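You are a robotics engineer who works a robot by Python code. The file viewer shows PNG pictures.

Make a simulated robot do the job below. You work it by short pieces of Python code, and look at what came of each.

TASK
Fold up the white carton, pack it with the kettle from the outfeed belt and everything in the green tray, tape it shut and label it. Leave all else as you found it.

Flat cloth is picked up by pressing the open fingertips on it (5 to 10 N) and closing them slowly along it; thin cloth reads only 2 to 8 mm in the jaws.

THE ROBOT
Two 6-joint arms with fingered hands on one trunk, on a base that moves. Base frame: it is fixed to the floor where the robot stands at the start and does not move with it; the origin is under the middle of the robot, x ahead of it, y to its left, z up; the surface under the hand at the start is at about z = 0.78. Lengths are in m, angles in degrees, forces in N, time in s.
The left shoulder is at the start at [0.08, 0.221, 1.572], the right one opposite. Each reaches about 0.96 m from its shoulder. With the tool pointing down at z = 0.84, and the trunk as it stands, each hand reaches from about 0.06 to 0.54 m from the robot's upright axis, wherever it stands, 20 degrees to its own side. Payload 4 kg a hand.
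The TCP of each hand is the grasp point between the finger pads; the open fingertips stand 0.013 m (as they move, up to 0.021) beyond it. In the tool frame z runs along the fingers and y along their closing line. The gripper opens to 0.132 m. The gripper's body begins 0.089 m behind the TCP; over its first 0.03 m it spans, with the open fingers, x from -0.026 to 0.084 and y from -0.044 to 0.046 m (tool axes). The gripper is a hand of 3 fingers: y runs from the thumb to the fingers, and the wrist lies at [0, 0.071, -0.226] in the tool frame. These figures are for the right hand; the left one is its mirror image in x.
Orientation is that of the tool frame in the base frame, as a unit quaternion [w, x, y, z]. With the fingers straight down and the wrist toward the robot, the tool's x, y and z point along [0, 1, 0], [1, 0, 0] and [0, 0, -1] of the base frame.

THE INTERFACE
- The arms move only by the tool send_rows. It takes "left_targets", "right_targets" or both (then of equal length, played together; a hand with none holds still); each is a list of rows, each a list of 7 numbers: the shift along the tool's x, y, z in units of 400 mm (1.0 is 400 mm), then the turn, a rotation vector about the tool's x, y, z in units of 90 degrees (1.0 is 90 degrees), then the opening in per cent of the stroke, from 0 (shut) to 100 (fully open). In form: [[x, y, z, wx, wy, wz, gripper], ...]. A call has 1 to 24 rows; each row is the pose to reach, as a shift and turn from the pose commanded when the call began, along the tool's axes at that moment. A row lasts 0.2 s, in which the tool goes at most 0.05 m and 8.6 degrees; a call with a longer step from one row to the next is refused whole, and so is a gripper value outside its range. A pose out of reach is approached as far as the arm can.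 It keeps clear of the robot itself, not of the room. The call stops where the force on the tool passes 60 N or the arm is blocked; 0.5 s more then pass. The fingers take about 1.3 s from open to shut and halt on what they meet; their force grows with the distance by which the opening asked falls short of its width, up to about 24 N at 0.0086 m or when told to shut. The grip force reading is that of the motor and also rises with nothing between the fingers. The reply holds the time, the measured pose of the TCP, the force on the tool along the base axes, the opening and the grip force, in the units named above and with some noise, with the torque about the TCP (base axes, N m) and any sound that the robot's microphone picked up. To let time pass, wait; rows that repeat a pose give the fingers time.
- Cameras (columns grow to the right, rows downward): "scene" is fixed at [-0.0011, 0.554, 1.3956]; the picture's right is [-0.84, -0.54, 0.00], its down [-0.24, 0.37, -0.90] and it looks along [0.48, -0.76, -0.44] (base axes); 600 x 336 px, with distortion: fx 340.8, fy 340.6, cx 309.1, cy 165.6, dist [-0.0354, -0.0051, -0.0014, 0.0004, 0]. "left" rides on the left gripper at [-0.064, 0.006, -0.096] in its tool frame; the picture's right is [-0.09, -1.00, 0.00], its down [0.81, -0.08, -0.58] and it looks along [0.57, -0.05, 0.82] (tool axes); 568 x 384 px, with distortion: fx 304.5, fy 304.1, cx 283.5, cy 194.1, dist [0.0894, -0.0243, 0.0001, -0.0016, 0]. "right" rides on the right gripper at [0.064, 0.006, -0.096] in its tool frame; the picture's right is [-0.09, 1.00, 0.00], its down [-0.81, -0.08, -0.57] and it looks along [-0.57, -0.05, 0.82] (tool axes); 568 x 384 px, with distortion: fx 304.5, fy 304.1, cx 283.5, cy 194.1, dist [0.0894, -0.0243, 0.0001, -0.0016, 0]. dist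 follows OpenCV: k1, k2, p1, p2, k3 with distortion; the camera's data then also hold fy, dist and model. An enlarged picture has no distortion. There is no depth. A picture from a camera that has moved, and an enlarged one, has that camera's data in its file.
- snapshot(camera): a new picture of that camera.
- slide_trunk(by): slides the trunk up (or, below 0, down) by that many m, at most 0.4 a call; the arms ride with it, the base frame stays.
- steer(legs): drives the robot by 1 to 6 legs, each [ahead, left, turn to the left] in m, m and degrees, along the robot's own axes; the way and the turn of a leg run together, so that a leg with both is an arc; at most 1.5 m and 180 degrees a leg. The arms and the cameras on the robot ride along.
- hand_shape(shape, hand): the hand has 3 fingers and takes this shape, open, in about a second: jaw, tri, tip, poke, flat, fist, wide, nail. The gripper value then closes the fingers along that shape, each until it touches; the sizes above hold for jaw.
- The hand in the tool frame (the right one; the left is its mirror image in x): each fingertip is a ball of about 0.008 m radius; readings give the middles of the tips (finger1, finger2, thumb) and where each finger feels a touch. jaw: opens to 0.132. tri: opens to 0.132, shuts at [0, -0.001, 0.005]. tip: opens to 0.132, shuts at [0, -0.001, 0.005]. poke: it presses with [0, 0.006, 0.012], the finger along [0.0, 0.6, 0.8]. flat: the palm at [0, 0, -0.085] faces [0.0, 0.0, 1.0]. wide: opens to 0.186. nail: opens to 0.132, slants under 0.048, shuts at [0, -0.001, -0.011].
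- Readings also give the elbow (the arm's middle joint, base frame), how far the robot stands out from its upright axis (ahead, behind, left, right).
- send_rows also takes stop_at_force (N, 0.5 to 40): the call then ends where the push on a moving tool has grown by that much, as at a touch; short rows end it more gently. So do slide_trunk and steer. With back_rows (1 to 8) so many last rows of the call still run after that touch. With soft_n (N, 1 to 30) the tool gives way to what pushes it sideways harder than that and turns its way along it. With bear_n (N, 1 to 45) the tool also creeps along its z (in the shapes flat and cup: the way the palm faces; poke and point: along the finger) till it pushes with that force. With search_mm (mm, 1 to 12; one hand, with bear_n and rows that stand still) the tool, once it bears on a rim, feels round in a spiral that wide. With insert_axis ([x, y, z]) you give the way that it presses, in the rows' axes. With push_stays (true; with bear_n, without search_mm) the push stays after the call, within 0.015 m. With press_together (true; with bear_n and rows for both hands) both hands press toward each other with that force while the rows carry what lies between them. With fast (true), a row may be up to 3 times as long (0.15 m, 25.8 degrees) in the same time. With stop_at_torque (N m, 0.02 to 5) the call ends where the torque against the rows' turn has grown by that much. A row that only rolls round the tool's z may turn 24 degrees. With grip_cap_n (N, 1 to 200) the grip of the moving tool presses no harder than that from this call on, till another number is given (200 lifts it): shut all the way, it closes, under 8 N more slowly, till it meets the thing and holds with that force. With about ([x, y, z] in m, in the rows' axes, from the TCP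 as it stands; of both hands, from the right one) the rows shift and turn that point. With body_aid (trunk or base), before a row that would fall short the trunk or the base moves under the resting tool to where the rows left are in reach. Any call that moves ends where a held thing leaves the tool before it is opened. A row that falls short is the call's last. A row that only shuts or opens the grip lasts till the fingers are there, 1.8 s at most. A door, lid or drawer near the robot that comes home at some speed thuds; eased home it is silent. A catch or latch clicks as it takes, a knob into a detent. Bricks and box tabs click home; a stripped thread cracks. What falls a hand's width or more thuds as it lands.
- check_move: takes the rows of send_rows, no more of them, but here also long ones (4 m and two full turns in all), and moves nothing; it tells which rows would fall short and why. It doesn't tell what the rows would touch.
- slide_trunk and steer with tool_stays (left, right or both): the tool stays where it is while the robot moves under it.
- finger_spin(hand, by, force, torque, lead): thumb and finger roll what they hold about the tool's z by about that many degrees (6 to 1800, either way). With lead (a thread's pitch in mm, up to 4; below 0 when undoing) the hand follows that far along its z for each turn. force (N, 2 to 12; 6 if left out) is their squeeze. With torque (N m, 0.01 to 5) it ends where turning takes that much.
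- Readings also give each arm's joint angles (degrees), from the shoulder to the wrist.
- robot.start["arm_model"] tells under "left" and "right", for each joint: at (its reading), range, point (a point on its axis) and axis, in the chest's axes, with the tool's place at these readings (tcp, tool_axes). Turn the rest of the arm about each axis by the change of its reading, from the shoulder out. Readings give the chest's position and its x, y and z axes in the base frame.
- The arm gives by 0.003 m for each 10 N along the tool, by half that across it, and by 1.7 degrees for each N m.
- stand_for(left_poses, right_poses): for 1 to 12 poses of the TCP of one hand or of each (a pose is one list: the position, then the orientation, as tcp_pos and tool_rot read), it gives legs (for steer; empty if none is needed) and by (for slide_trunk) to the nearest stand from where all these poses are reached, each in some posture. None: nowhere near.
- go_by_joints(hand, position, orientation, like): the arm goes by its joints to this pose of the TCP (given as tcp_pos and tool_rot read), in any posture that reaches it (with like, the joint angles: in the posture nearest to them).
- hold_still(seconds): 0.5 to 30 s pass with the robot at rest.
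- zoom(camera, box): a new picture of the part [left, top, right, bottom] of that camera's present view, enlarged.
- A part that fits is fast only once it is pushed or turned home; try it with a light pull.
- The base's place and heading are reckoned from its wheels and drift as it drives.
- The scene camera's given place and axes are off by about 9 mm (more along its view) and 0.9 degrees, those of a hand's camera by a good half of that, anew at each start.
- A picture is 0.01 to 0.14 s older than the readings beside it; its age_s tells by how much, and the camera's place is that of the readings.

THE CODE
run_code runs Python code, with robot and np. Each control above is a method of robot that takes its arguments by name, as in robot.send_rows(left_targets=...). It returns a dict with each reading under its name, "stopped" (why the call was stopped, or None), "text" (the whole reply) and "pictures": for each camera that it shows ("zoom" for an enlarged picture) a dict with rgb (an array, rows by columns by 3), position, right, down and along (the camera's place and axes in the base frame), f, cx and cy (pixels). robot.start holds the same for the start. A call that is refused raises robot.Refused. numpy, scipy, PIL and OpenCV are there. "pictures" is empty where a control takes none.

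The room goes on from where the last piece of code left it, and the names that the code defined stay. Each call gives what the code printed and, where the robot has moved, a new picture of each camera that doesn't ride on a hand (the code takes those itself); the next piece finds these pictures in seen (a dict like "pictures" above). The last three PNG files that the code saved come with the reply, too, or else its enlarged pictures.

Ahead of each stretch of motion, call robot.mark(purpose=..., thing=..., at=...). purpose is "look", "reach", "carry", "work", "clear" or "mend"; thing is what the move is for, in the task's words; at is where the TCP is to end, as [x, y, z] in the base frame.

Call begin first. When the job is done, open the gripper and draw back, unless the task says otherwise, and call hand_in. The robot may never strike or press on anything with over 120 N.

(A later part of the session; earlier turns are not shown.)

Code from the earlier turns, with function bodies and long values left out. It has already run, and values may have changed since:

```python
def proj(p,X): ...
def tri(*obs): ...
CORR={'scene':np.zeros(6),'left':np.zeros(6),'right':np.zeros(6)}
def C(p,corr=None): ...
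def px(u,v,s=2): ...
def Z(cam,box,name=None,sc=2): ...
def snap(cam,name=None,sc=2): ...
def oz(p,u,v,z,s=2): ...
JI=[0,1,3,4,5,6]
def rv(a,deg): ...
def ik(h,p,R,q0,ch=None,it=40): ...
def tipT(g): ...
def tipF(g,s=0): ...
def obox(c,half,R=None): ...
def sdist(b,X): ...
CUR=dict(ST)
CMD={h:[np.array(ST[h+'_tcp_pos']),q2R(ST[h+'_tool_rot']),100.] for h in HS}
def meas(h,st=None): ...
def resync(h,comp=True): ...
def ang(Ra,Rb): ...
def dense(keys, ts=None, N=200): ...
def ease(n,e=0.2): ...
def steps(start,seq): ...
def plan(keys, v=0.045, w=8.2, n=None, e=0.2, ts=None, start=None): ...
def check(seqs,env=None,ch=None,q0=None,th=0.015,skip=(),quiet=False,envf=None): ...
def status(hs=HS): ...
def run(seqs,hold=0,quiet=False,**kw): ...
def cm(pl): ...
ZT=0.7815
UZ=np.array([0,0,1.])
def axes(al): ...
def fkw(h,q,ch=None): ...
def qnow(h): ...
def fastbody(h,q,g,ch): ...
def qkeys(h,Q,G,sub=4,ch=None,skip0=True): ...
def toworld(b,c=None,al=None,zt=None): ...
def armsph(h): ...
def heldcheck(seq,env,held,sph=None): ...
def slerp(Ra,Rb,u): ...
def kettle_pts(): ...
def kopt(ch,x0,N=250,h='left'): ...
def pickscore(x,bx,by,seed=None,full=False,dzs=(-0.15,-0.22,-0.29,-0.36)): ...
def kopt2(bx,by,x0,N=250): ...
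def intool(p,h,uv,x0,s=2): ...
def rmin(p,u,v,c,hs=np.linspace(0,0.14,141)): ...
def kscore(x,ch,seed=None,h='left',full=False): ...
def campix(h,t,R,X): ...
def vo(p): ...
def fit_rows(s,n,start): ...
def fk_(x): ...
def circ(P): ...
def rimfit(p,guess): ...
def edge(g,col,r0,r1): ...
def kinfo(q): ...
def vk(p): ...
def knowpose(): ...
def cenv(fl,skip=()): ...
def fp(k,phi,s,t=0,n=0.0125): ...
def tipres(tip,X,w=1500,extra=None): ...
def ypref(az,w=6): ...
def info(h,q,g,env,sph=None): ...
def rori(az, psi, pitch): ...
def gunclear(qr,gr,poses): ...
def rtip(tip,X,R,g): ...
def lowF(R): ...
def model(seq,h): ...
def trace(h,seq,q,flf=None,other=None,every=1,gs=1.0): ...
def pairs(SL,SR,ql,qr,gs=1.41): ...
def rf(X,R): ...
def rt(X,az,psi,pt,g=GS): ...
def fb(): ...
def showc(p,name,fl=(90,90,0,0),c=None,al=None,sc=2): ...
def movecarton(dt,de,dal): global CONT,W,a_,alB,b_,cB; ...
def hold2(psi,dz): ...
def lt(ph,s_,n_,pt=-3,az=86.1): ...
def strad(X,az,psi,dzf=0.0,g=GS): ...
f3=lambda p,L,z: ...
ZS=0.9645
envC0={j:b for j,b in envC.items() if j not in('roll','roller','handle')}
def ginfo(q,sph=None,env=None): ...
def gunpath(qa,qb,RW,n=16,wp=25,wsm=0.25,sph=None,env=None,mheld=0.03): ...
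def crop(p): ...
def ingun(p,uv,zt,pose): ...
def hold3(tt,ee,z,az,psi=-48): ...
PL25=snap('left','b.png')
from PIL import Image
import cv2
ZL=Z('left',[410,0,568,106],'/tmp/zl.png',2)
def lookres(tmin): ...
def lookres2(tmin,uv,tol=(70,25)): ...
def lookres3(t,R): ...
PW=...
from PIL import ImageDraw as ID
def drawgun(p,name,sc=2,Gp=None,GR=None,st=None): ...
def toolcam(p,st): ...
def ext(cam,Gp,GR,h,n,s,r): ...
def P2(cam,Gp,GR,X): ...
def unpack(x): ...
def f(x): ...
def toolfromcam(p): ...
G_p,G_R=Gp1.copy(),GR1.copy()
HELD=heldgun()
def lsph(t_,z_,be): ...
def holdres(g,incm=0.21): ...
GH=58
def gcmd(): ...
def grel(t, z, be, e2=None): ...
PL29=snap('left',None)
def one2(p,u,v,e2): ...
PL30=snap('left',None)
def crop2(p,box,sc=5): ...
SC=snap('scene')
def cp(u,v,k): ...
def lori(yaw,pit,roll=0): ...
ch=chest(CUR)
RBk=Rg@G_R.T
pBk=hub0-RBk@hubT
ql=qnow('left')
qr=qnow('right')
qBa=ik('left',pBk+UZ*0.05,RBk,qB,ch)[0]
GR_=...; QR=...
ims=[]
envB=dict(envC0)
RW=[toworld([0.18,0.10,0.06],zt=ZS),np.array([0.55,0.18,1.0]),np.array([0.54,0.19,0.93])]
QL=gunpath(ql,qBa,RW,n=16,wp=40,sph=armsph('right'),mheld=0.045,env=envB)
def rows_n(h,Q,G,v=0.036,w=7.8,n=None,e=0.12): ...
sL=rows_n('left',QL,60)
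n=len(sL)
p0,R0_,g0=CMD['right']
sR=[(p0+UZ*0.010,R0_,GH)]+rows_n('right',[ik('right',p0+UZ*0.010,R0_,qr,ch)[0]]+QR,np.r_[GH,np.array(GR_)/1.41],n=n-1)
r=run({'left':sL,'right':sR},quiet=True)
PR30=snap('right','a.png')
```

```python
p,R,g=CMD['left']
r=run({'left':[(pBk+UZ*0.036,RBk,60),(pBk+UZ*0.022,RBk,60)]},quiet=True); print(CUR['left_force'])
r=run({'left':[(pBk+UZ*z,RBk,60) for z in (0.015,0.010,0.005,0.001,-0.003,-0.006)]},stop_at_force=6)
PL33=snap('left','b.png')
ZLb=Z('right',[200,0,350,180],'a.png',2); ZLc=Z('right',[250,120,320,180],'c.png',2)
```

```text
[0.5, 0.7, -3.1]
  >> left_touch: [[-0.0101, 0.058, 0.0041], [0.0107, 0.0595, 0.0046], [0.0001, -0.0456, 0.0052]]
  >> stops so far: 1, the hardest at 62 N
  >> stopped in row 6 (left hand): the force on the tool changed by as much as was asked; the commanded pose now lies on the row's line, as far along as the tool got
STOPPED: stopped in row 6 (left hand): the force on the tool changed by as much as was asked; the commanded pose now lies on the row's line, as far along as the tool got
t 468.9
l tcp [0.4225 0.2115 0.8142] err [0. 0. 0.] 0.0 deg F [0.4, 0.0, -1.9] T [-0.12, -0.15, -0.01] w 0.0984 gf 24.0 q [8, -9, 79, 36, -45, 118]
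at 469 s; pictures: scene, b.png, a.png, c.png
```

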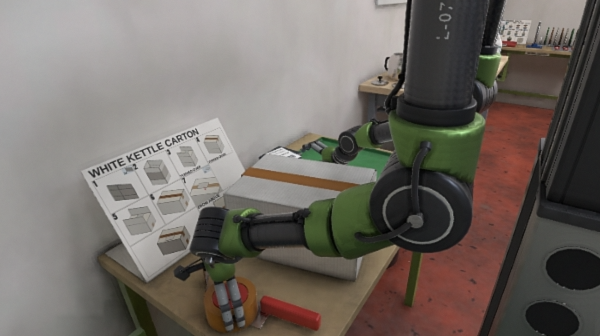

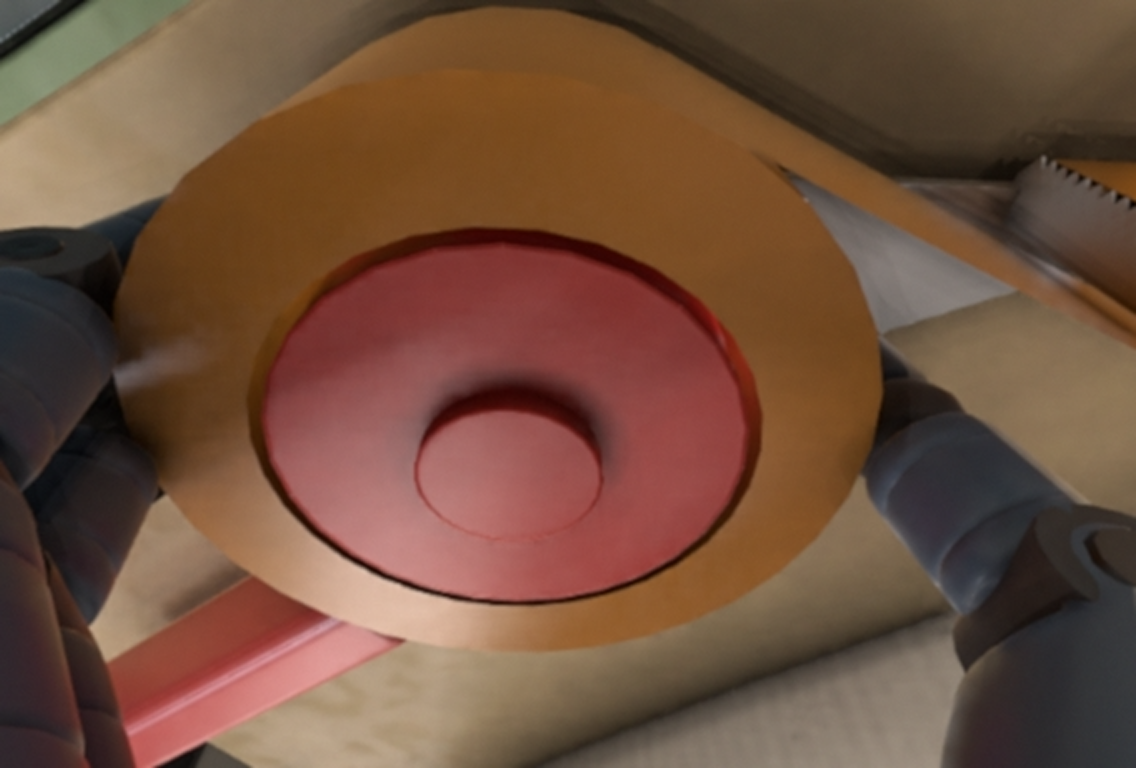

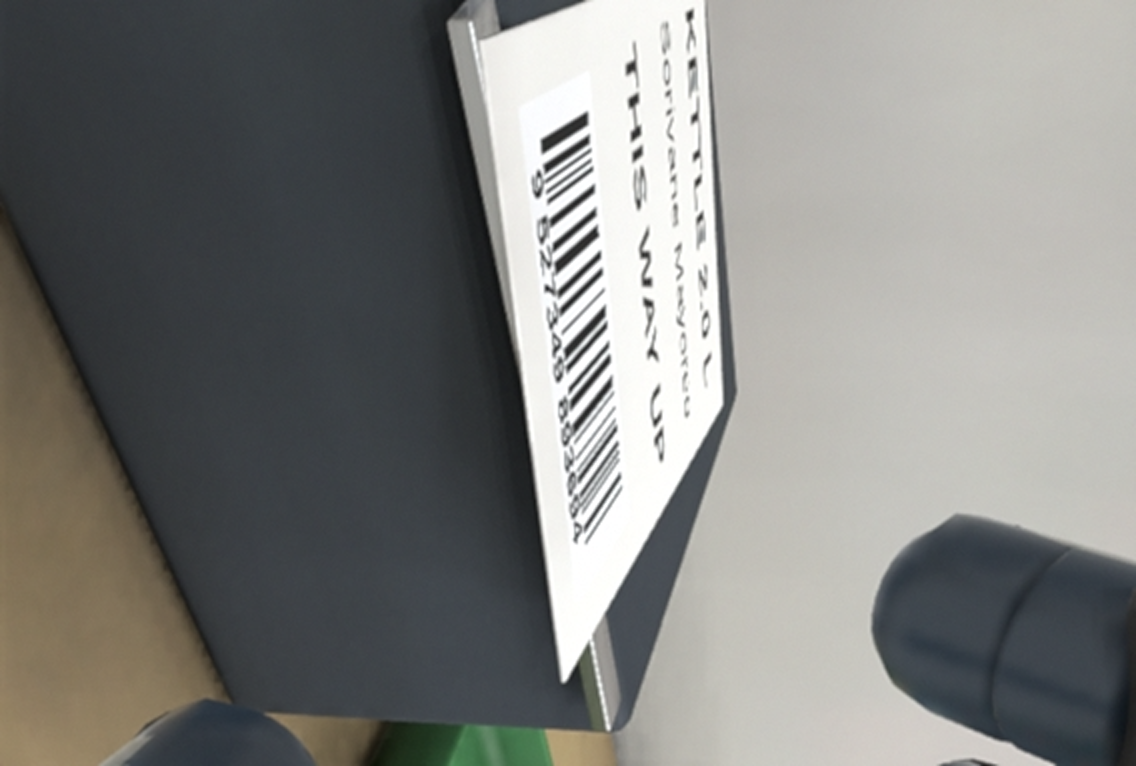

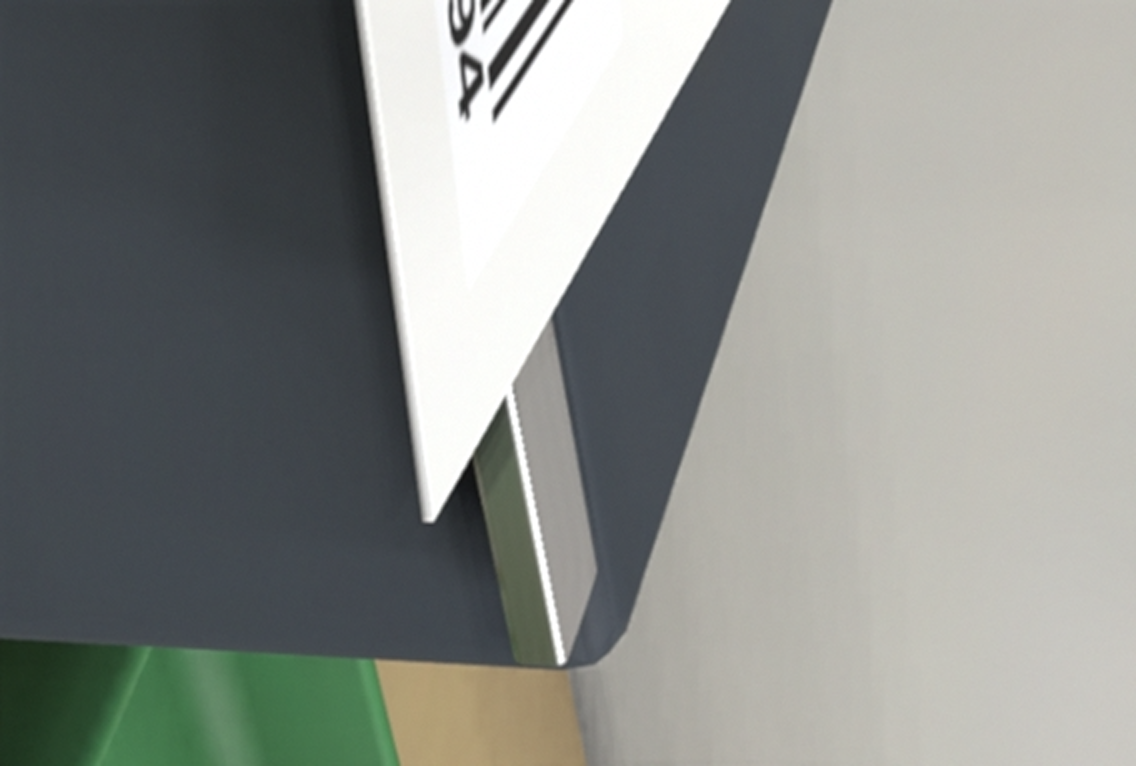

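```python
qq=C(PR30); print('cam',qq['position'].round(4))
ZLd=Z('right',[235,0,325,100],'a.png',2)
obsR={'NL':(ZLb,479,40),'NR':(ZLb,565,683),'FR':(ZLb,723,404),'barNR_top':(ZLc,566,663),'barNR_bot':(ZLc,518,662),'barFR_top':(ZLc,597,570),'barNL_top':(ZLb,468,18),'barNL_bot':(ZLb,447,22),'prFR':(ZLb,737,392),'prNR':(ZLc,615,655)}
for z in (0.854,0.858,0.862):
    P={k:oz(p,u,v,z) for k,(p,u,v) in obsR.items()}
    print(z,{k:v[:2].round(4).tolist() for k,v in P.items()}); d1=P['NL']-P['NR']; d2=P['FR']-P['NR']; print('   w %.4f l %.4f az %.1f %.1f'%(np.linalg.norm(d1),np.linalg.norm(d2),np.degrees(np.arctan2(d1[1],d1[0]))-90,np.degrees(np.arctan2(d2[1],d2[0]))))
print('foot NR',oz(ZLb,233,706,ZT).round(4),'foot line',oz(ZLb,0,200,ZT).round(4))
print('NL',tri((C(PL25),*cp(368,12,0)),(C(PL30),*cp(390,577,2)),(C(ZLb),*px(479,40))))
print('NR',tri((C(PL29),*cp(992,57,1)),(C(ZLb),*px(565,683))))
print('FR',tri((C(ZL),*px(358,146)),(C(PL25),*cp(80,213,0)),(C(ZLb),*px(723,404))))
print(CUR['right_fingertips'])
```

```text
cam [ 0.4935 -0.264   0.9113]
0.854 {'NL': [0.6404, -0.3162], 'NR': [0.6221, -0.3935], 'FR': [0.7353, -0.4228], 'barNR_top': [0.635, -0.4168], 'barNR_bot': [0.6285, -0.4099], 'barFR_top': [0.6425, -0.4171], 'barNL_top': [0.6386, -0.3134], 'barNL_bot': [0.6328, -0.3116], 'prFR': [0.7496, -0.4292], 'prNR': [0.6426, -0.4241]}
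   w 0.0795 l 0.1169 az -13.3 -14.5
0.858 {'NL': [0.6302, -0.3125], 'NR': [0.6131, -0.3845], 'FR': [0.7184, -0.4117], 'barNR_top': [0.6251, -0.4061], 'barNR_bot': [0.619, -0.3997], 'barFR_top': [0.6321, -0.4064], 'barNL_top': [0.6285, -0.3099], 'barNL_bot': [0.6231, -0.3083], 'prFR': [0.7317, -0.4177], 'prNR': [0.6322, -0.4129]}
   w 0.0739 l 0.1087 az -13.3 -14.5
0.862 {'NL': [0.6199, -0.3089], 'NR': [0.6041, -0.3754], 'FR': [0.7015, -0.4006], 'barNR_top': [0.6152, -0.3954], 'barNR_bot': [0.6096, -0.3895], 'barFR_top': [0.6217, -0.3957], 'barNL_top': [0.6184, -0.3065], 'barNL_bot': [0.6133, -0.305], 'prFR': [0.7138, -0.4061], 'prNR': [0.6218, -0.4017]}
   w 0.0684 l 0.1005 az -13.3 -14.5
foot NR [ 0.6397 -0.4217  0.7815] foot line [ 0.6446 -0.3322  0.7815]
NL (array([ 0.6429, -0.3172,  0.8532]), [0.0002, 0.0001, 0.0002])
NR (array([ 0.6353, -0.4059,  0.8466]), [0.0018, 0.0018])
FR (array([ 0.735 , -0.4232,  0.855 ]), [0.0008, 0.0014, 0.0011])
[[0.0116, 0.0306, 0.0051], [-0.0126, 0.0317, 0.0048], [-0.0005, -0.0324, 0.0044]]
at 469 s; pictures: a.png
```

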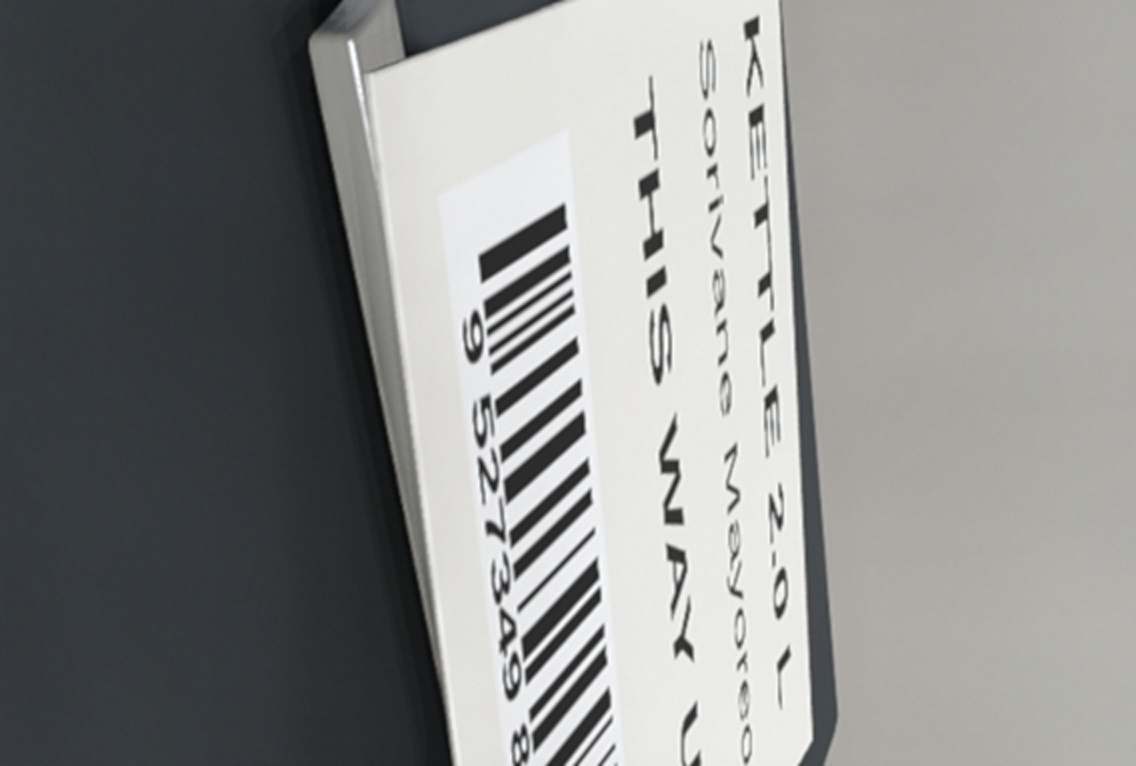

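```python
ZLAB=0.8545; azL=-14.0; uL=axes(azL)[0]; vL=axes(azL)[1]; E0=np.array([0.6305,-0.3543,ZLAB])
Rpr=rv(UZ,-2.0); envP={k:envC0[k] for k in ('table','carton','tray','sheet')}
envP['printer']=obox([0.6955,-0.368,0.8175],[0.0525,0.058,0.036],Rpr); envP['bar']=obox([0.641,-0.365,0.852],[0.004,0.052,0.002],Rpr)
def fpose(s,dz,pit,g,yaw=azL,E=None):
    R=lori(yaw,pit); E=E0 if E is None else E; return E+uL*s+UZ*(0.008+dz)-R@tipF(g*1.41),R,g
GD=27
for pit,g in ((36,28),(38,27),(40,26)):
    p,R,_=fpose(0.041,0,pit,g); q=ik('right',p,R,qnow('right'),ch)[0]; t,R,A,r,n=fastbody('right',q,g*1.41,ch)
    print(pit,g,q[JI].round(),{k:(round(float((sdist(b,A)-r)[(n!='tip')|(np.arange(len(n))==np.where(n=='tip')[0][0])].min()),4)) for k,b in envP.items()},'thumb',(p+R@tipT(g*1.41)).round(4))
resync('right')
hov=fpose(0.041,0.004,38,GD); mid=fpose(0.0,0.028,30,GD)
p,R,g=CMD['left']; print(p)
sRr=plan({'right':[mid,hov]},v=0.02,w=4,n=9)['right']
n=len(sRr); sLl=[(p,R,72),(p,R,86),(p+UZ*0.004,R,98)]+plan({'left':[(p+UZ*0.06,R,100),(p+UZ*0.13+np.array([-0.02,0.01,0]),R,100)]},n=n-3,start={'left':(p+UZ*0.004,R,98)})['left']
print(n,len(sLl)); check({'left':sLl,'right':model(sRr,'right')},env=envP,th=0.03); print(cm({'left':sLl,'right':sRr}))
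for p_,R_,g_ in sRr: print((p_+R_@tipT(g_*1.41)).round(3),(p_+R_@tipF(g_*1.41)).round(3))
```

```text
36 28 [ 13.  20.  40.  -0. -46.   1.] {'table': 0.0179, 'carton': 0.084, 'tray': 0.107, 'sheet': 0.1342, 'printer': 0.0052, 'bar': 0.0147} thumb [ 0.6301 -0.3542  0.8072]
38 27 [ 13.  20.  41.  -0. -49.   1.] {'table': 0.0207, 'carton': 0.0849, 'tray': 0.1073, 'sheet': 0.1348, 'printer': 0.0061, 'bar': 0.0157} thumb [ 0.6293 -0.354   0.8101]
40 26 [ 13.  21.  41.  -0. -52.   1.] {'table': 0.0234, 'carton': 0.086, 'tray': 0.1077, 'sheet': 0.1353, 'printer': 0.0068, 'bar': 0.0166} thumb [ 0.6288 -0.3539  0.8131]
[0.4225 0.2115 0.8142]
9 9
left 9 rows; margin (np.float64(39.1), 'J4', 8) ikerr 0.0000 dq 6 end [10, -17, 108, 29, -65, 130] {'table': (0.019, 'tip', 1)}
right 9 rows; margin (np.float64(40.2), 'J4', 8) ikerr 0.0001 dq 8 end [13, 20, 42, 0, -50, 1] {'printer': (0.005, 'tip', 8), 'bar': (0.015, 'tip', 7), 'table': (0.025, 'tip', 8)}
True
[ 0.562 -0.347  0.849] [ 0.58  -0.352  0.91 ]
[ 0.567 -0.347  0.847] [ 0.589 -0.352  0.908]
[ 0.574 -0.346  0.844] [ 0.599 -0.353  0.904]
[ 0.582 -0.346  0.84 ] [ 0.61  -0.353  0.9  ]
[ 0.59  -0.346  0.836] [ 0.622 -0.354  0.895]
[ 0.6   -0.346  0.831] [ 0.634 -0.355  0.889]
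[ 0.611 -0.348  0.825] [ 0.648 -0.358  0.881]
[ 0.624 -0.352  0.818] [ 0.663 -0.362  0.871]
[ 0.629 -0.354  0.814] [ 0.67  -0.364  0.866]
at 469 s; pictures: scene
```

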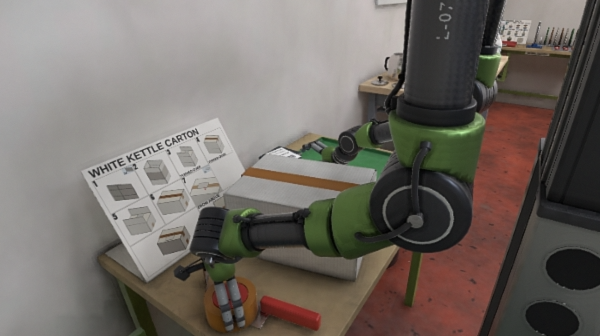

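```python
robot.mark(purpose='reach',thing='label',at=[round(float(x),3) for x in hov[0]])
CUR.pop('heard',None); r=run({'left':sLl,'right':sRr})
PR31=snap('right','a.png'); PL34=snap('left','b.png')
tt=np.array(CUR['right_fingertips']); p,R=meas('right'); print((p+tt@R.T).round(4))
```

```text
>> stops so far: 1, the hardest at 62 N
t 471.9
l tcp [0.4022 0.2231 0.9442] err [-0.3  1.6  0. ] 0.4 deg F [0.1, -0.1, 0.4] T [0.0, -0.02, 0.02] w 0.1312 gf 0.0 q [10, -17, 108, 29, -65, 130]
r tcp [ 0.6458 -0.3572  0.8443] err [-0.9  1.1  0.8] 0.2 deg F [-0.1, 0.4, -0.6] T [0.02, 0.04, 0.03] w 0.0494 gf 0.1 q [12, 19, 44, 0, -51, 2]
[[ 0.6728 -0.3513  0.8674]
 [ 0.6665 -0.375   0.8673]
 [ 0.6281 -0.3523  0.8151]]
at 472 s; pictures: scene, a.png, b.png
```

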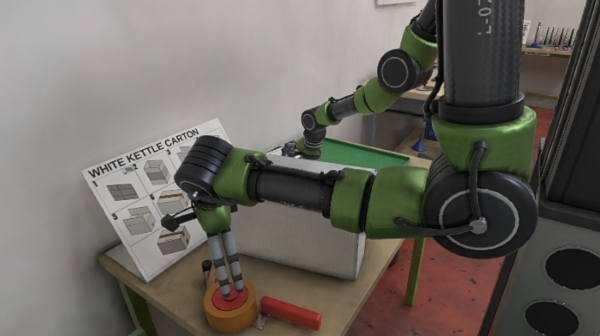

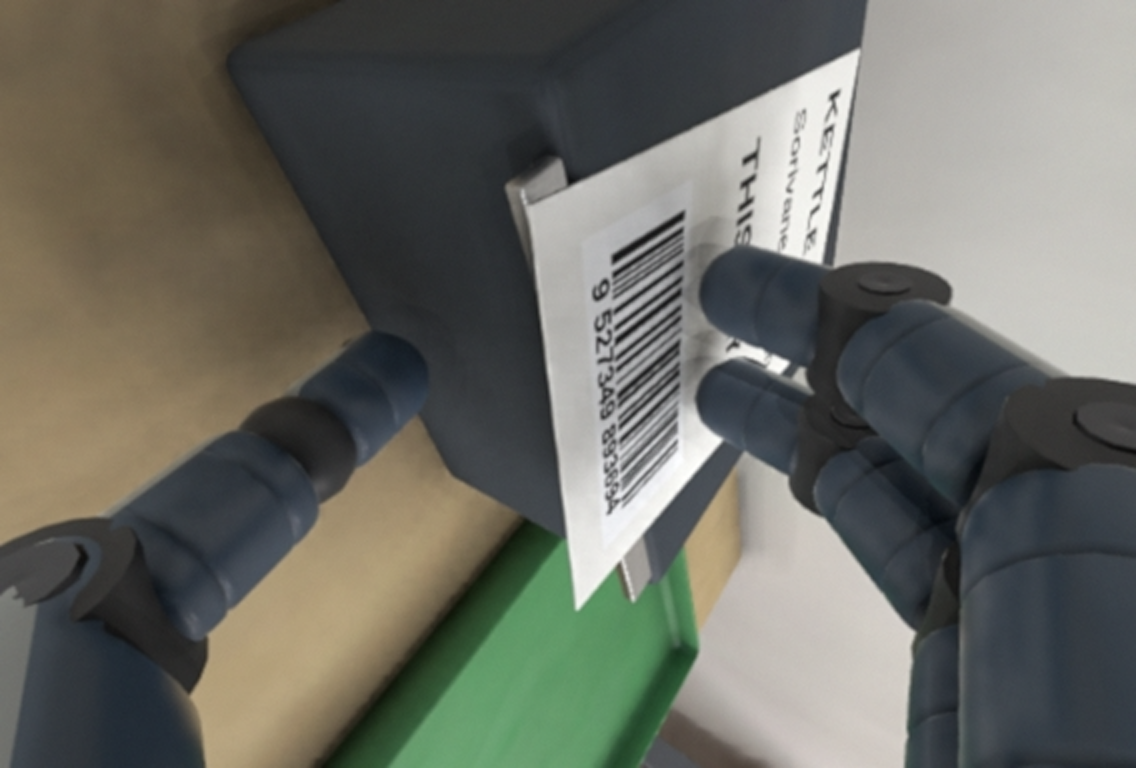

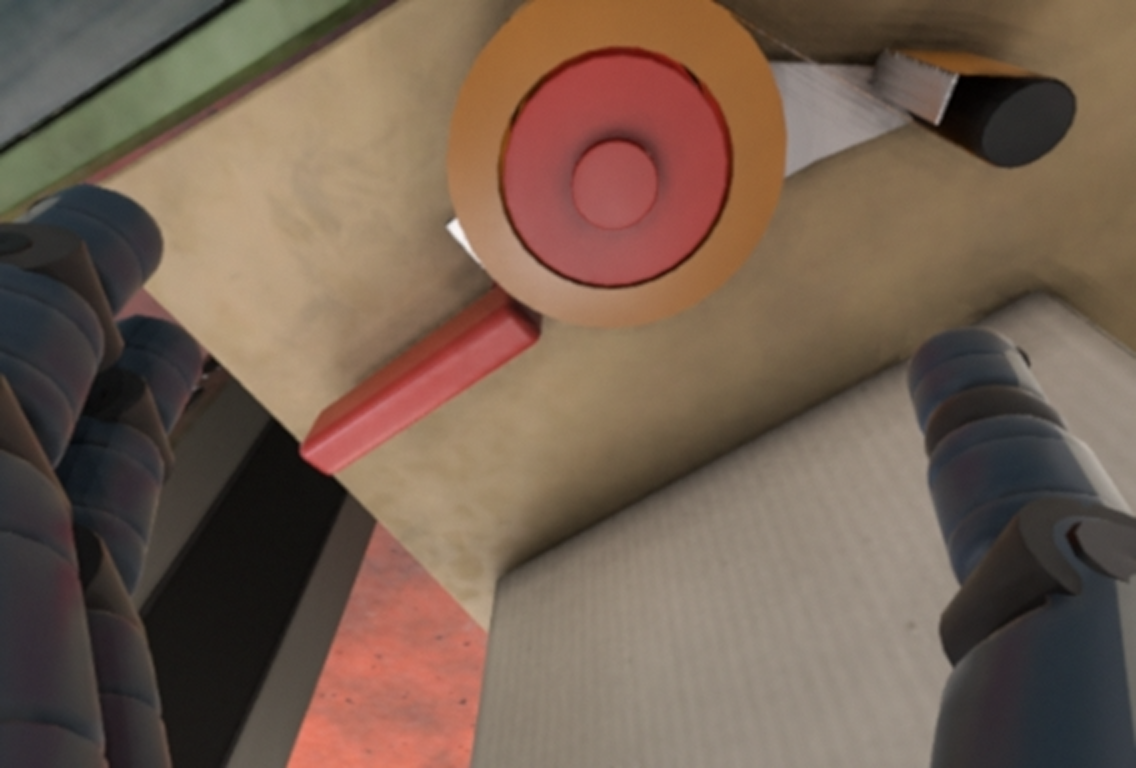

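```python
ZLe=Z('right',[240,60,400,310],'a.png',2)
for k,(a,b) in {'NL':((479,40),(528,205)),'NR':((565,683),(578,610)),'barNR':((None),(633,601))}.items():
    if a: print(k,tri((C(ZLb),*px(*a)),(C(PR31),*px(*b))))
print('barNR',tri((C(ZLc),*px(566,663)),(C(PR31),*px(634,601))))
print('barNL',tri((C(ZLb),*px(468,18)),(C(PR31),*px(522,186))))
print('NL',tri((C(ZLd),*px(366,72)),(C(PR31),*px(528,205))))
for z in (0.853,0.855,0.857): print(z,'NL',oz(PR31,528,205,z).round(4),'NR',oz(PR31,578,610,z).round(4),'FL',oz(PR31,860,48,z).round(4),'prNL',oz(PR31,548,75,z).round(4),'prNR',oz(PR31,652,582,z).round(4))
print('foot',oz(PR31,228,65,ZT).round(4),oz(PR31,452,472,ZT).round(4))
print('hub',oz(PL34,617,168,0.8335).round(4),'handle',oz(PL34,312,462,0.82).round(3),oz(PL34,525,320,0.82).round(3))
```

```text
NL (array([ 0.639 , -0.3165,  0.855 ]), [0.0009, 0.0009])
NR (array([ 0.618 , -0.3898,  0.8568]), [0.0011, 0.0011])
barNR (array([ 0.6317, -0.4136,  0.8562]), [0.0009, 0.0009])
barNL (array([ 0.64  , -0.3147,  0.8538]), [0.0009, 0.0009])
NL (array([ 0.6389, -0.3164,  0.855 ]), [0.0009, 0.0009])
0.853 NL [ 0.6411 -0.3189  0.853 ] NR [ 0.6204 -0.4009  0.853 ] FL [ 0.7601 -0.35    0.853 ] prNL [ 0.6504 -0.3073  0.853 ] prNR [ 0.6425 -0.4284  0.853 ]
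0.855 NL [ 0.6393 -0.3175  0.855 ] NR [ 0.6194 -0.3964  0.855 ] FL [ 0.7538 -0.3474  0.855 ] prNL [ 0.6483 -0.3063  0.855 ] prNR [ 0.6406 -0.4229  0.855 ]
0.857 NL [ 0.6375 -0.3161  0.857 ] NR [ 0.6184 -0.392   0.857 ] FL [ 0.7476 -0.3448  0.857 ] prNL [ 0.6462 -0.3054  0.857 ] prNR [ 0.6388 -0.4175  0.857 ]
foot [ 0.6474 -0.3072  0.7815] [ 0.6407 -0.4247  0.7815]
hub [0.415  0.2149 0.8335] handle [0.227 0.155 0.82 ] [0.356 0.175 0.82 ]
at 472 s; pictures: a.png
```

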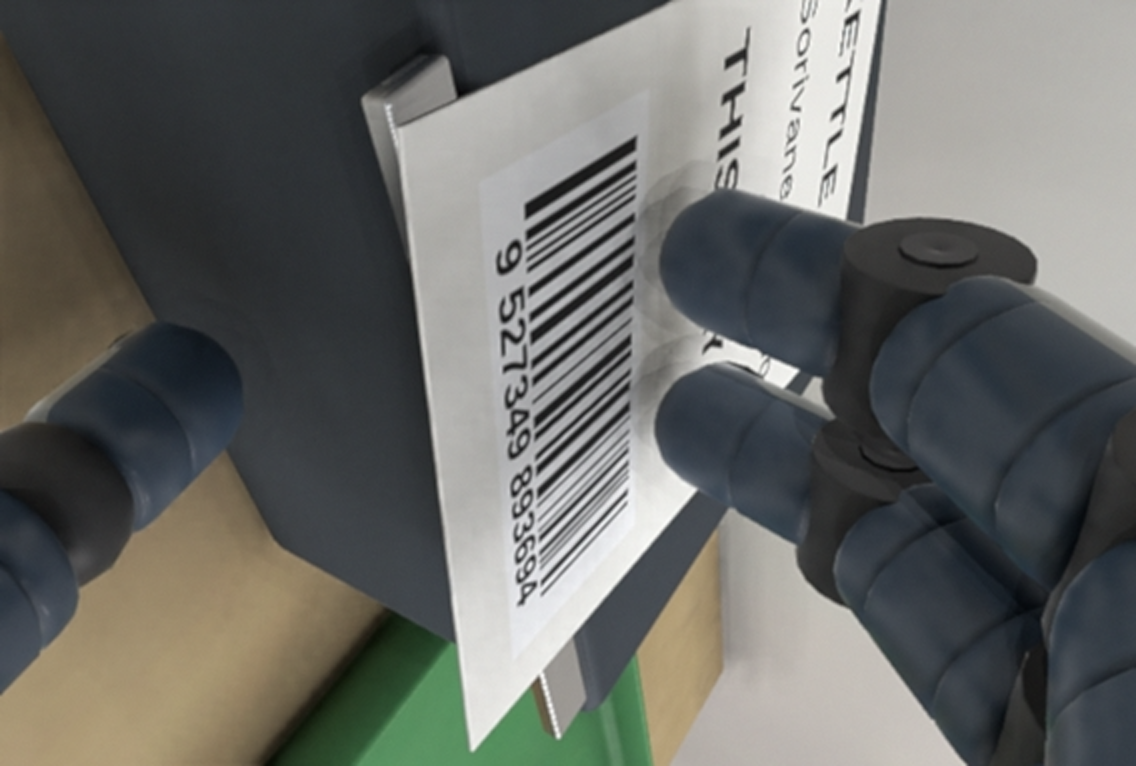

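```python
ZLAB=0.856; E0=np.array([0.6287,-0.3542,ZLAB])
p,R,g=CMD['right']
robot.mark(purpose='work',thing='label',at=[round(float(x),3) for x in p-uL*0.02-UZ*0.004])
CUR.pop('heard',None)
r=run({'right':[(p-UZ*d,R,g) for d in (0.0014,0.0022,0.003,0.0037,0.0044,0.0051,0.0058,0.0065,0.0072)]},stop_at_force=0.8)
tt=np.array(CUR['right_fingertips']); p,R=meas('right'); print((p+tt@R.T).round(4), CUR.get('right_touch'))
print([l for l in r['text'].split('\n') if 'touch' in l])
PR32=snap('right','a.png')
```

```text
>> right_touch: [[0.0116, 0.0279, 0.0102], [-0.0107, 0.0286, 0.0103], -]
  >> stops so far: 1, the hardest at 62 N
  >> stopped in row 5 (right hand): the force on the tool changed by as much as was asked; the commanded pose now lies on the row's line, as far along as the tool got
STOPPED: stopped in row 5 (right hand): the force on the tool changed by as much as was asked; the commanded pose now lies on the row's line, as far along as the tool got
t 473.5
r tcp [ 0.6474 -0.356   0.8402] err [0. 0. 0.] 0.0 deg F [0.7, 0.9, 0.0] T [-0.02, -0.01, 0.01] w 0.0503 gf 0.0 q [12, 19, 43, 0, -50, 2]
[[ 0.6745 -0.3505  0.865 ]
 [ 0.6688 -0.3739  0.8637]
 [ 0.6297 -0.3511  0.811 ]] [[0.0116, 0.0279, 0.0102], [-0.0107, 0.0286, 0.0103], None]
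['right_touch: [[0.0116, 0.0279, 0.0102], [-0.0107, 0.0286, 0.0103], -]']
at 473 s; pictures: scene, a.png
```

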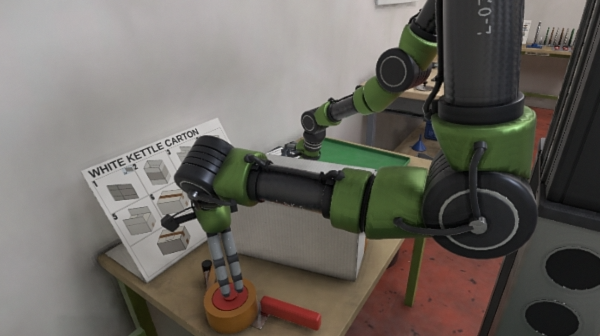

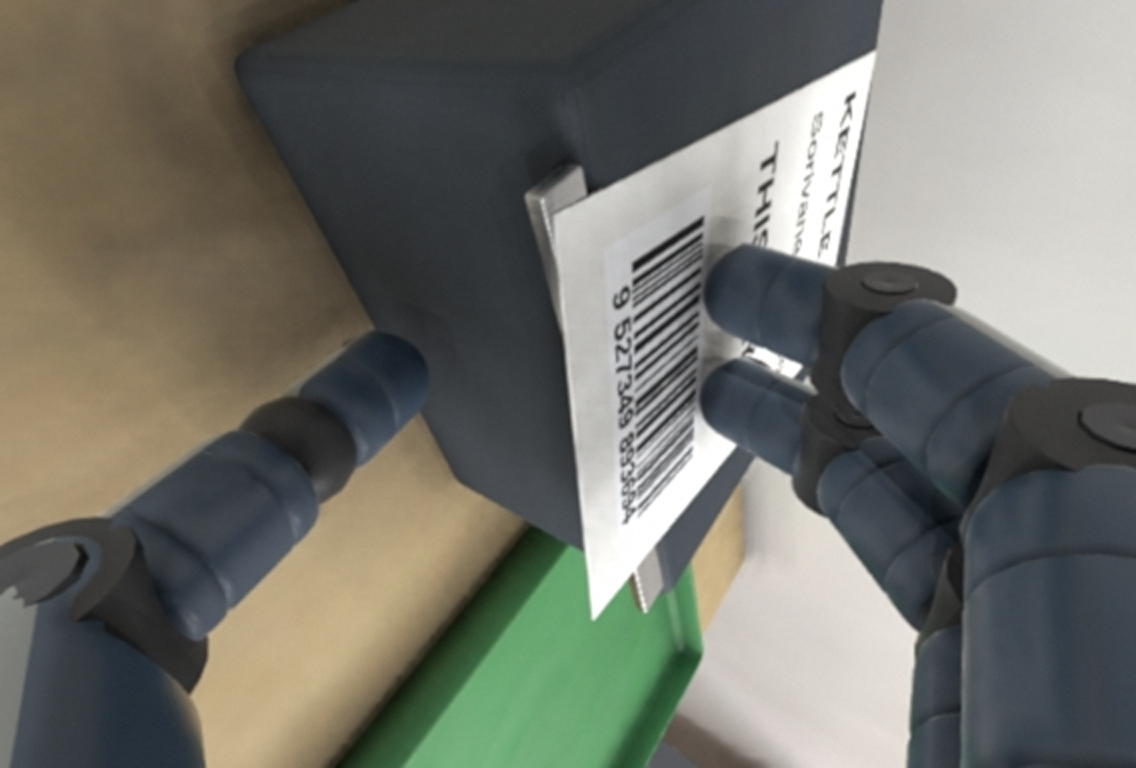

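```python
p,R,g=CMD['right']; CUR.pop('heard',None)
r=run({'right':[(p-uL*d,R,g) for d in (0.002,0.006,0.011,0.016,0.0195,0.021)]},bear_n=1.0,insert_axis=[float(x) for x in R.T@(-UZ)])
tt=np.array(CUR['right_fingertips']); p,R=meas('right'); print((p+tt@R.T).round(4))
PR33=snap('right','a.png')
```

```text
>> right_touch: [[0.0121, 0.0273, 0.01], [-0.0108, 0.028, 0.0103], -]
  >> stops so far: 1, the hardest at 62 N
t 475.2
r tcp [ 0.6261 -0.3516  0.838 ] err [0. 0. 0.] 0.0 deg F [0.0, 0.1, 1.2] T [-0.01, -0.03, -0.02] w 0.0503 gf 0.0 q [12, 15, 49, 0, -52, 2]
[[ 0.6532 -0.3461  0.8628]
 [ 0.6475 -0.3695  0.8615]
 [ 0.6084 -0.3467  0.8088]]
at 475 s; pictures: scene, a.png
```

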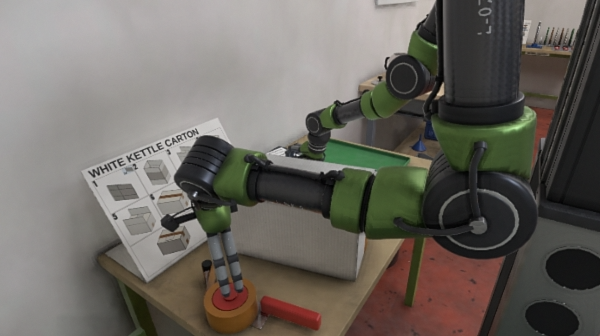

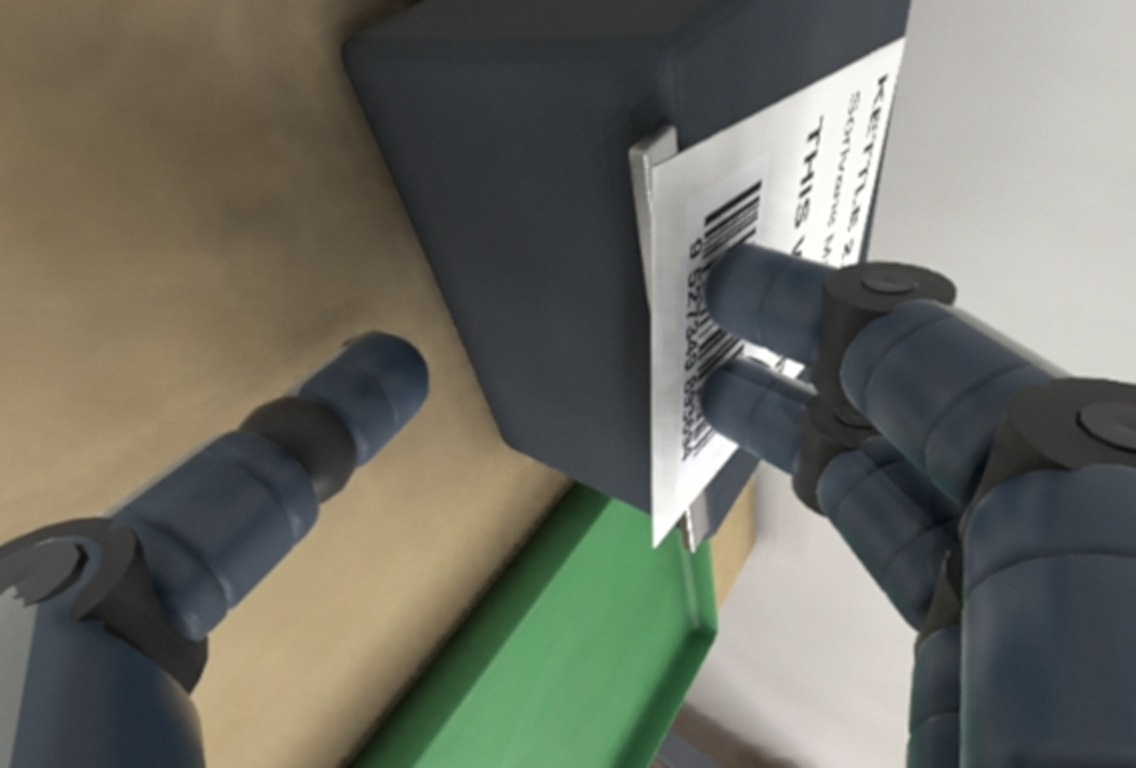

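```python
ZLf=Z('right',[300,220,380,290],'a.png',2)
for z in (0.855,0.856): print(z,'NL',oz(PR33,651,167,z).round(4),'NR',oz(PR33,654,549,z).round(4),'FL',oz(PR33,906,38,z).round(4),'barNR',oz(PR33,694,551,z).round(4),'barNL',oz(PR33,642,150,z).round(4))
print('NR',tri((C(ZLb),*px(565,683)),(C(PR31),*px(578,610)),(C(PR32),*px(592,620)),(C(PR33),*px(654,549))))
print('NL',tri((C(ZLb),*px(479,40)),(C(PR31),*px(528,205)),(C(PR32),*px(554,212)),(C(PR33),*px(651,167))))
print('barNR',tri((C(ZLc),*px(566,663)),(C(PR31),*px(634,601)),(C(PR32),*px(646,612)),(C(PR33),*px(694,551))))
print('barNL',tri((C(ZLb),*px(468,18)),(C(PR31),*px(522,186)),(C(PR32),*px(543,196)),(C(PR33),*px(642,150))))
def drawtips(p,name,pts=(),sc=2):
    im=Image.fromarray(cv2.resize(p['rgb'],None,fx=sc,fy=sc,interpolation=cv2.INTER_CUBIC)); d=ID.Draw(im); q=C(p); t,R=meas('right')
    for X in t+np.array(CUR['right_fingertips'])@R.T:
        v=X-q['position']; v/=np.linalg.norm(v); e1=np.cross(v,UZ); e1/=np.linalg.norm(e1); e2=np.cross(v,e1); th=np.linspace(0,2*np.pi,40)[:,None]
        d.line([tuple(x) for x in proj(q,X+0.008*(np.cos(th)*e1+np.sin(th)*e2))*sc+(sc-1)/2],fill='red')
    for L in pts: d.line([tuple(x) for x in proj(q,np.vstack([np.linspace(a,b,10) for a,b in zip(L[:-1],L[1:])]))*sc+(sc-1)/2],fill='cyan')
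    im.save(name)
ZLg=Z('right',[160,100,420,280],None); drawtips(ZLg,'b.png')
```

```text
0.855 NL [ 0.6399 -0.3191  0.855 ] NR [ 0.6203 -0.398   0.855 ] FL [ 0.7551 -0.3499  0.855 ] barNR [ 0.6339 -0.4213  0.855 ] barNL [ 0.6384 -0.3158  0.855 ]
0.856 NL [ 0.6385 -0.3182  0.856 ] NR [ 0.6193 -0.3954  0.856 ] FL [ 0.7513 -0.3484  0.856 ] barNR [ 0.6327 -0.4182  0.856 ] barNL [ 0.637 -0.315  0.856]
NR (array([ 0.6184, -0.3907,  0.8569]), [0.0015, 0.0007, 0.001, 0.0012])
NL (array([ 0.6396, -0.3173,  0.8551]), [0.0016, 0.0004, 0.0009, 0.0015])
barNR (array([ 0.6319, -0.4141,  0.8565]), [0.0014, 0.0005, 0.0007, 0.0011])
barNL (array([ 0.6401, -0.3153,  0.854 ]), [0.0015, 0.0003, 0.0005, 0.0013])
at 475 s; pictures: a.png, b.png
```

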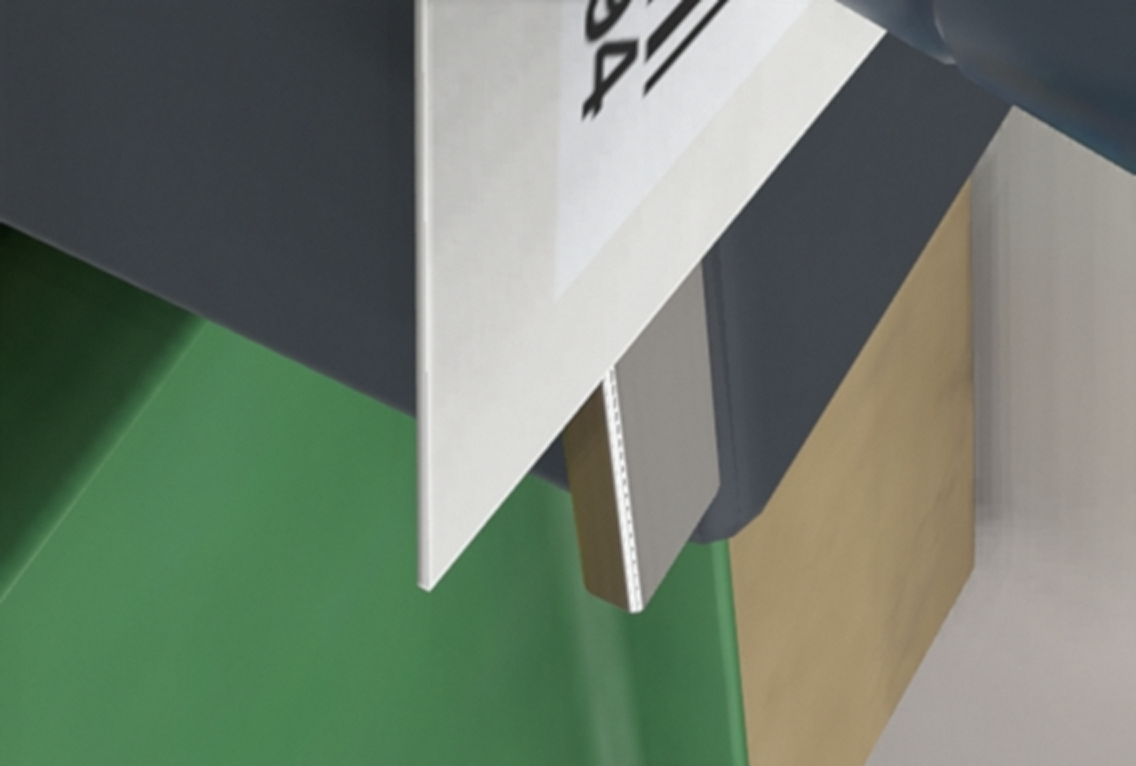

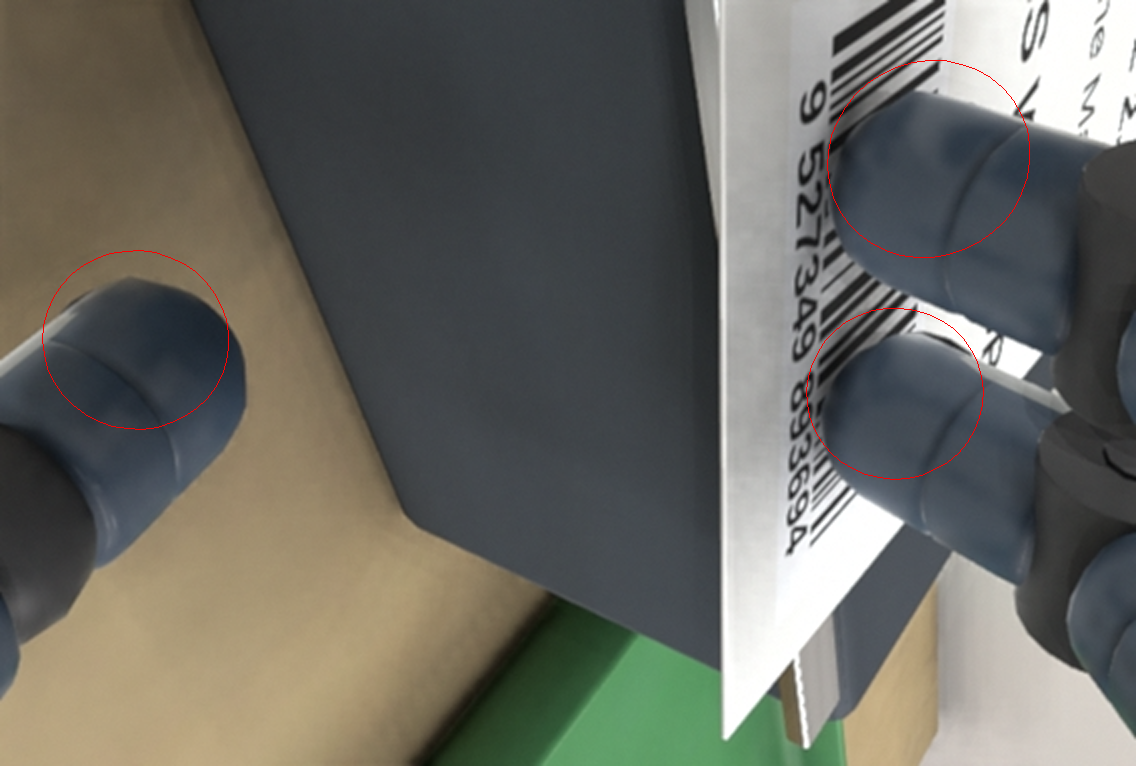

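```python
CORR_old={k:np.array(v).copy() for k,v in CORR.items()}; print(CORR)
CORR['right']=np.array(CORR['right'],float)+np.r_[-0.001,-0.0033,0,0,0,0]
drawtips(ZLg,'b.png')
NR,e1=tri((C(ZLb),*px(565,683)),(C(PR31),*px(578,610)),(C(PR32),*px(592,620)),(C(PR33),*px(654,549))); NL,e2_=tri((C(ZLb),*px(479,40)),(C(PR31),*px(528,205)),(C(PR32),*px(554,212)),(C(PR33),*px(651,167)))
bR=tri((C(ZLc),*px(566,663)),(C(PR31),*px(634,601)),(C(PR32),*px(646,612)),(C(PR33),*px(694,551)))[0]; bL=tri((C(ZLb),*px(468,18)),(C(PR31),*px(522,186)),(C(PR32),*px(543,196)),(C(PR33),*px(642,150)))[0]
print(NR.round(4),e1,NL.round(4),e2_,bR.round(4),bL.round(4)); vL=NL-NR; vL[2]=0; vL/=np.linalg.norm(vL); uL=np.cross(vL,UZ); azL=np.degrees(np.arctan2(uL[1],uL[0])); print(azL)
nb=np.cross(bL-bR,UZ); nb/=np.linalg.norm(nb)
def ppose(a,b,g,pit=11,z=0.8555,NR_=None):
    R=lori(azL,pit); X=(NR if NR_ is None else NR_)+uL*a+vL*b; X[2]=z-0.0006-0.008; return X-R@np.array([0,-0.0085,0.004]),R,g
for a in (0.004,0.005,0.006): X=NR+uL*a+vL*0.017; print(a,'to bar %.4f'%((bR-X)@nb))
p,R,g=CMD['right']; pre=ppose(-0.002,0.017,8)
seq=plan({'right':[(p+UZ*0.006-uL*0.003,R,g-1),((p+pre[0])/2-uL*0.008+UZ*0.003,slerp(R,pre[1],0.5),17),pre]},v=0.012,w=4.5,n=7)['right']
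for p_,R_,g_ in seq: print((p_+R_@tipT(g_*1.41)).round(4),(p_+R_@tipF(g_*1.41)).round(4),round(g_,1))
check({'right':model(seq,'right')},env=envP,th=0.02); print(cm({'right':seq}))
```

```text
{'scene': array([-0.0034, -0.0017,  0.0027, -0.0173,  0.0096,  0.021 ]), 'left': array([-0.0007,  0.0032,  0.0075, -0.0023,  0.0103,  0.0005]), 'right': array([ 0.0016,  0.001 ,  0.0046, -0.0018, -0.0023, -0.0057])}
[ 0.6199 -0.3874  0.8557] [0.0011, 0.0006, 0.001, 0.0011] [ 0.6404 -0.3143  0.8542] [0.0013, 0.0003, 0.0009, 0.0014] [ 0.6332 -0.4107  0.8552] [ 0.6408 -0.3123  0.8532]
-15.681415644558866
0.004 to bar 0.0079
0.005 to bar 0.0069
0.006 to bar 0.0059
[ 0.6062 -0.3469  0.8163] [ 0.6449 -0.3564  0.8669] 25.4
[ 0.606  -0.3492  0.8201] [ 0.6382 -0.3572  0.8689] 22.6
[ 0.6068 -0.3527  0.8226] [ 0.6332 -0.3594  0.8694] 20.0
[ 0.6087 -0.3565  0.8253] [ 0.6298 -0.3619  0.8695] 17.4
[ 0.6115 -0.36    0.829 ] [ 0.6278 -0.3643  0.87  ] 14.7
[ 0.6148 -0.3639  0.8329] [ 0.6268 -0.3671  0.8702] 12.0
[ 0.6189 -0.3681  0.8371] [ 0.6272 -0.3704  0.8702] 9.3
[ 0.6211 -0.3701  0.8391] [ 0.6279 -0.372   0.8702] 8.0
right 8 rows; margin (np.float64(39.1), 'J4', 7) ikerr 0.0001 dq 7 end [14, 10, 41, -3, -13, 4] {'printer': (0.005, 'tip', 0), 'bar': (0.005, 'tip', 0)}
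True
at 475 s; pictures: scene, b.png
```

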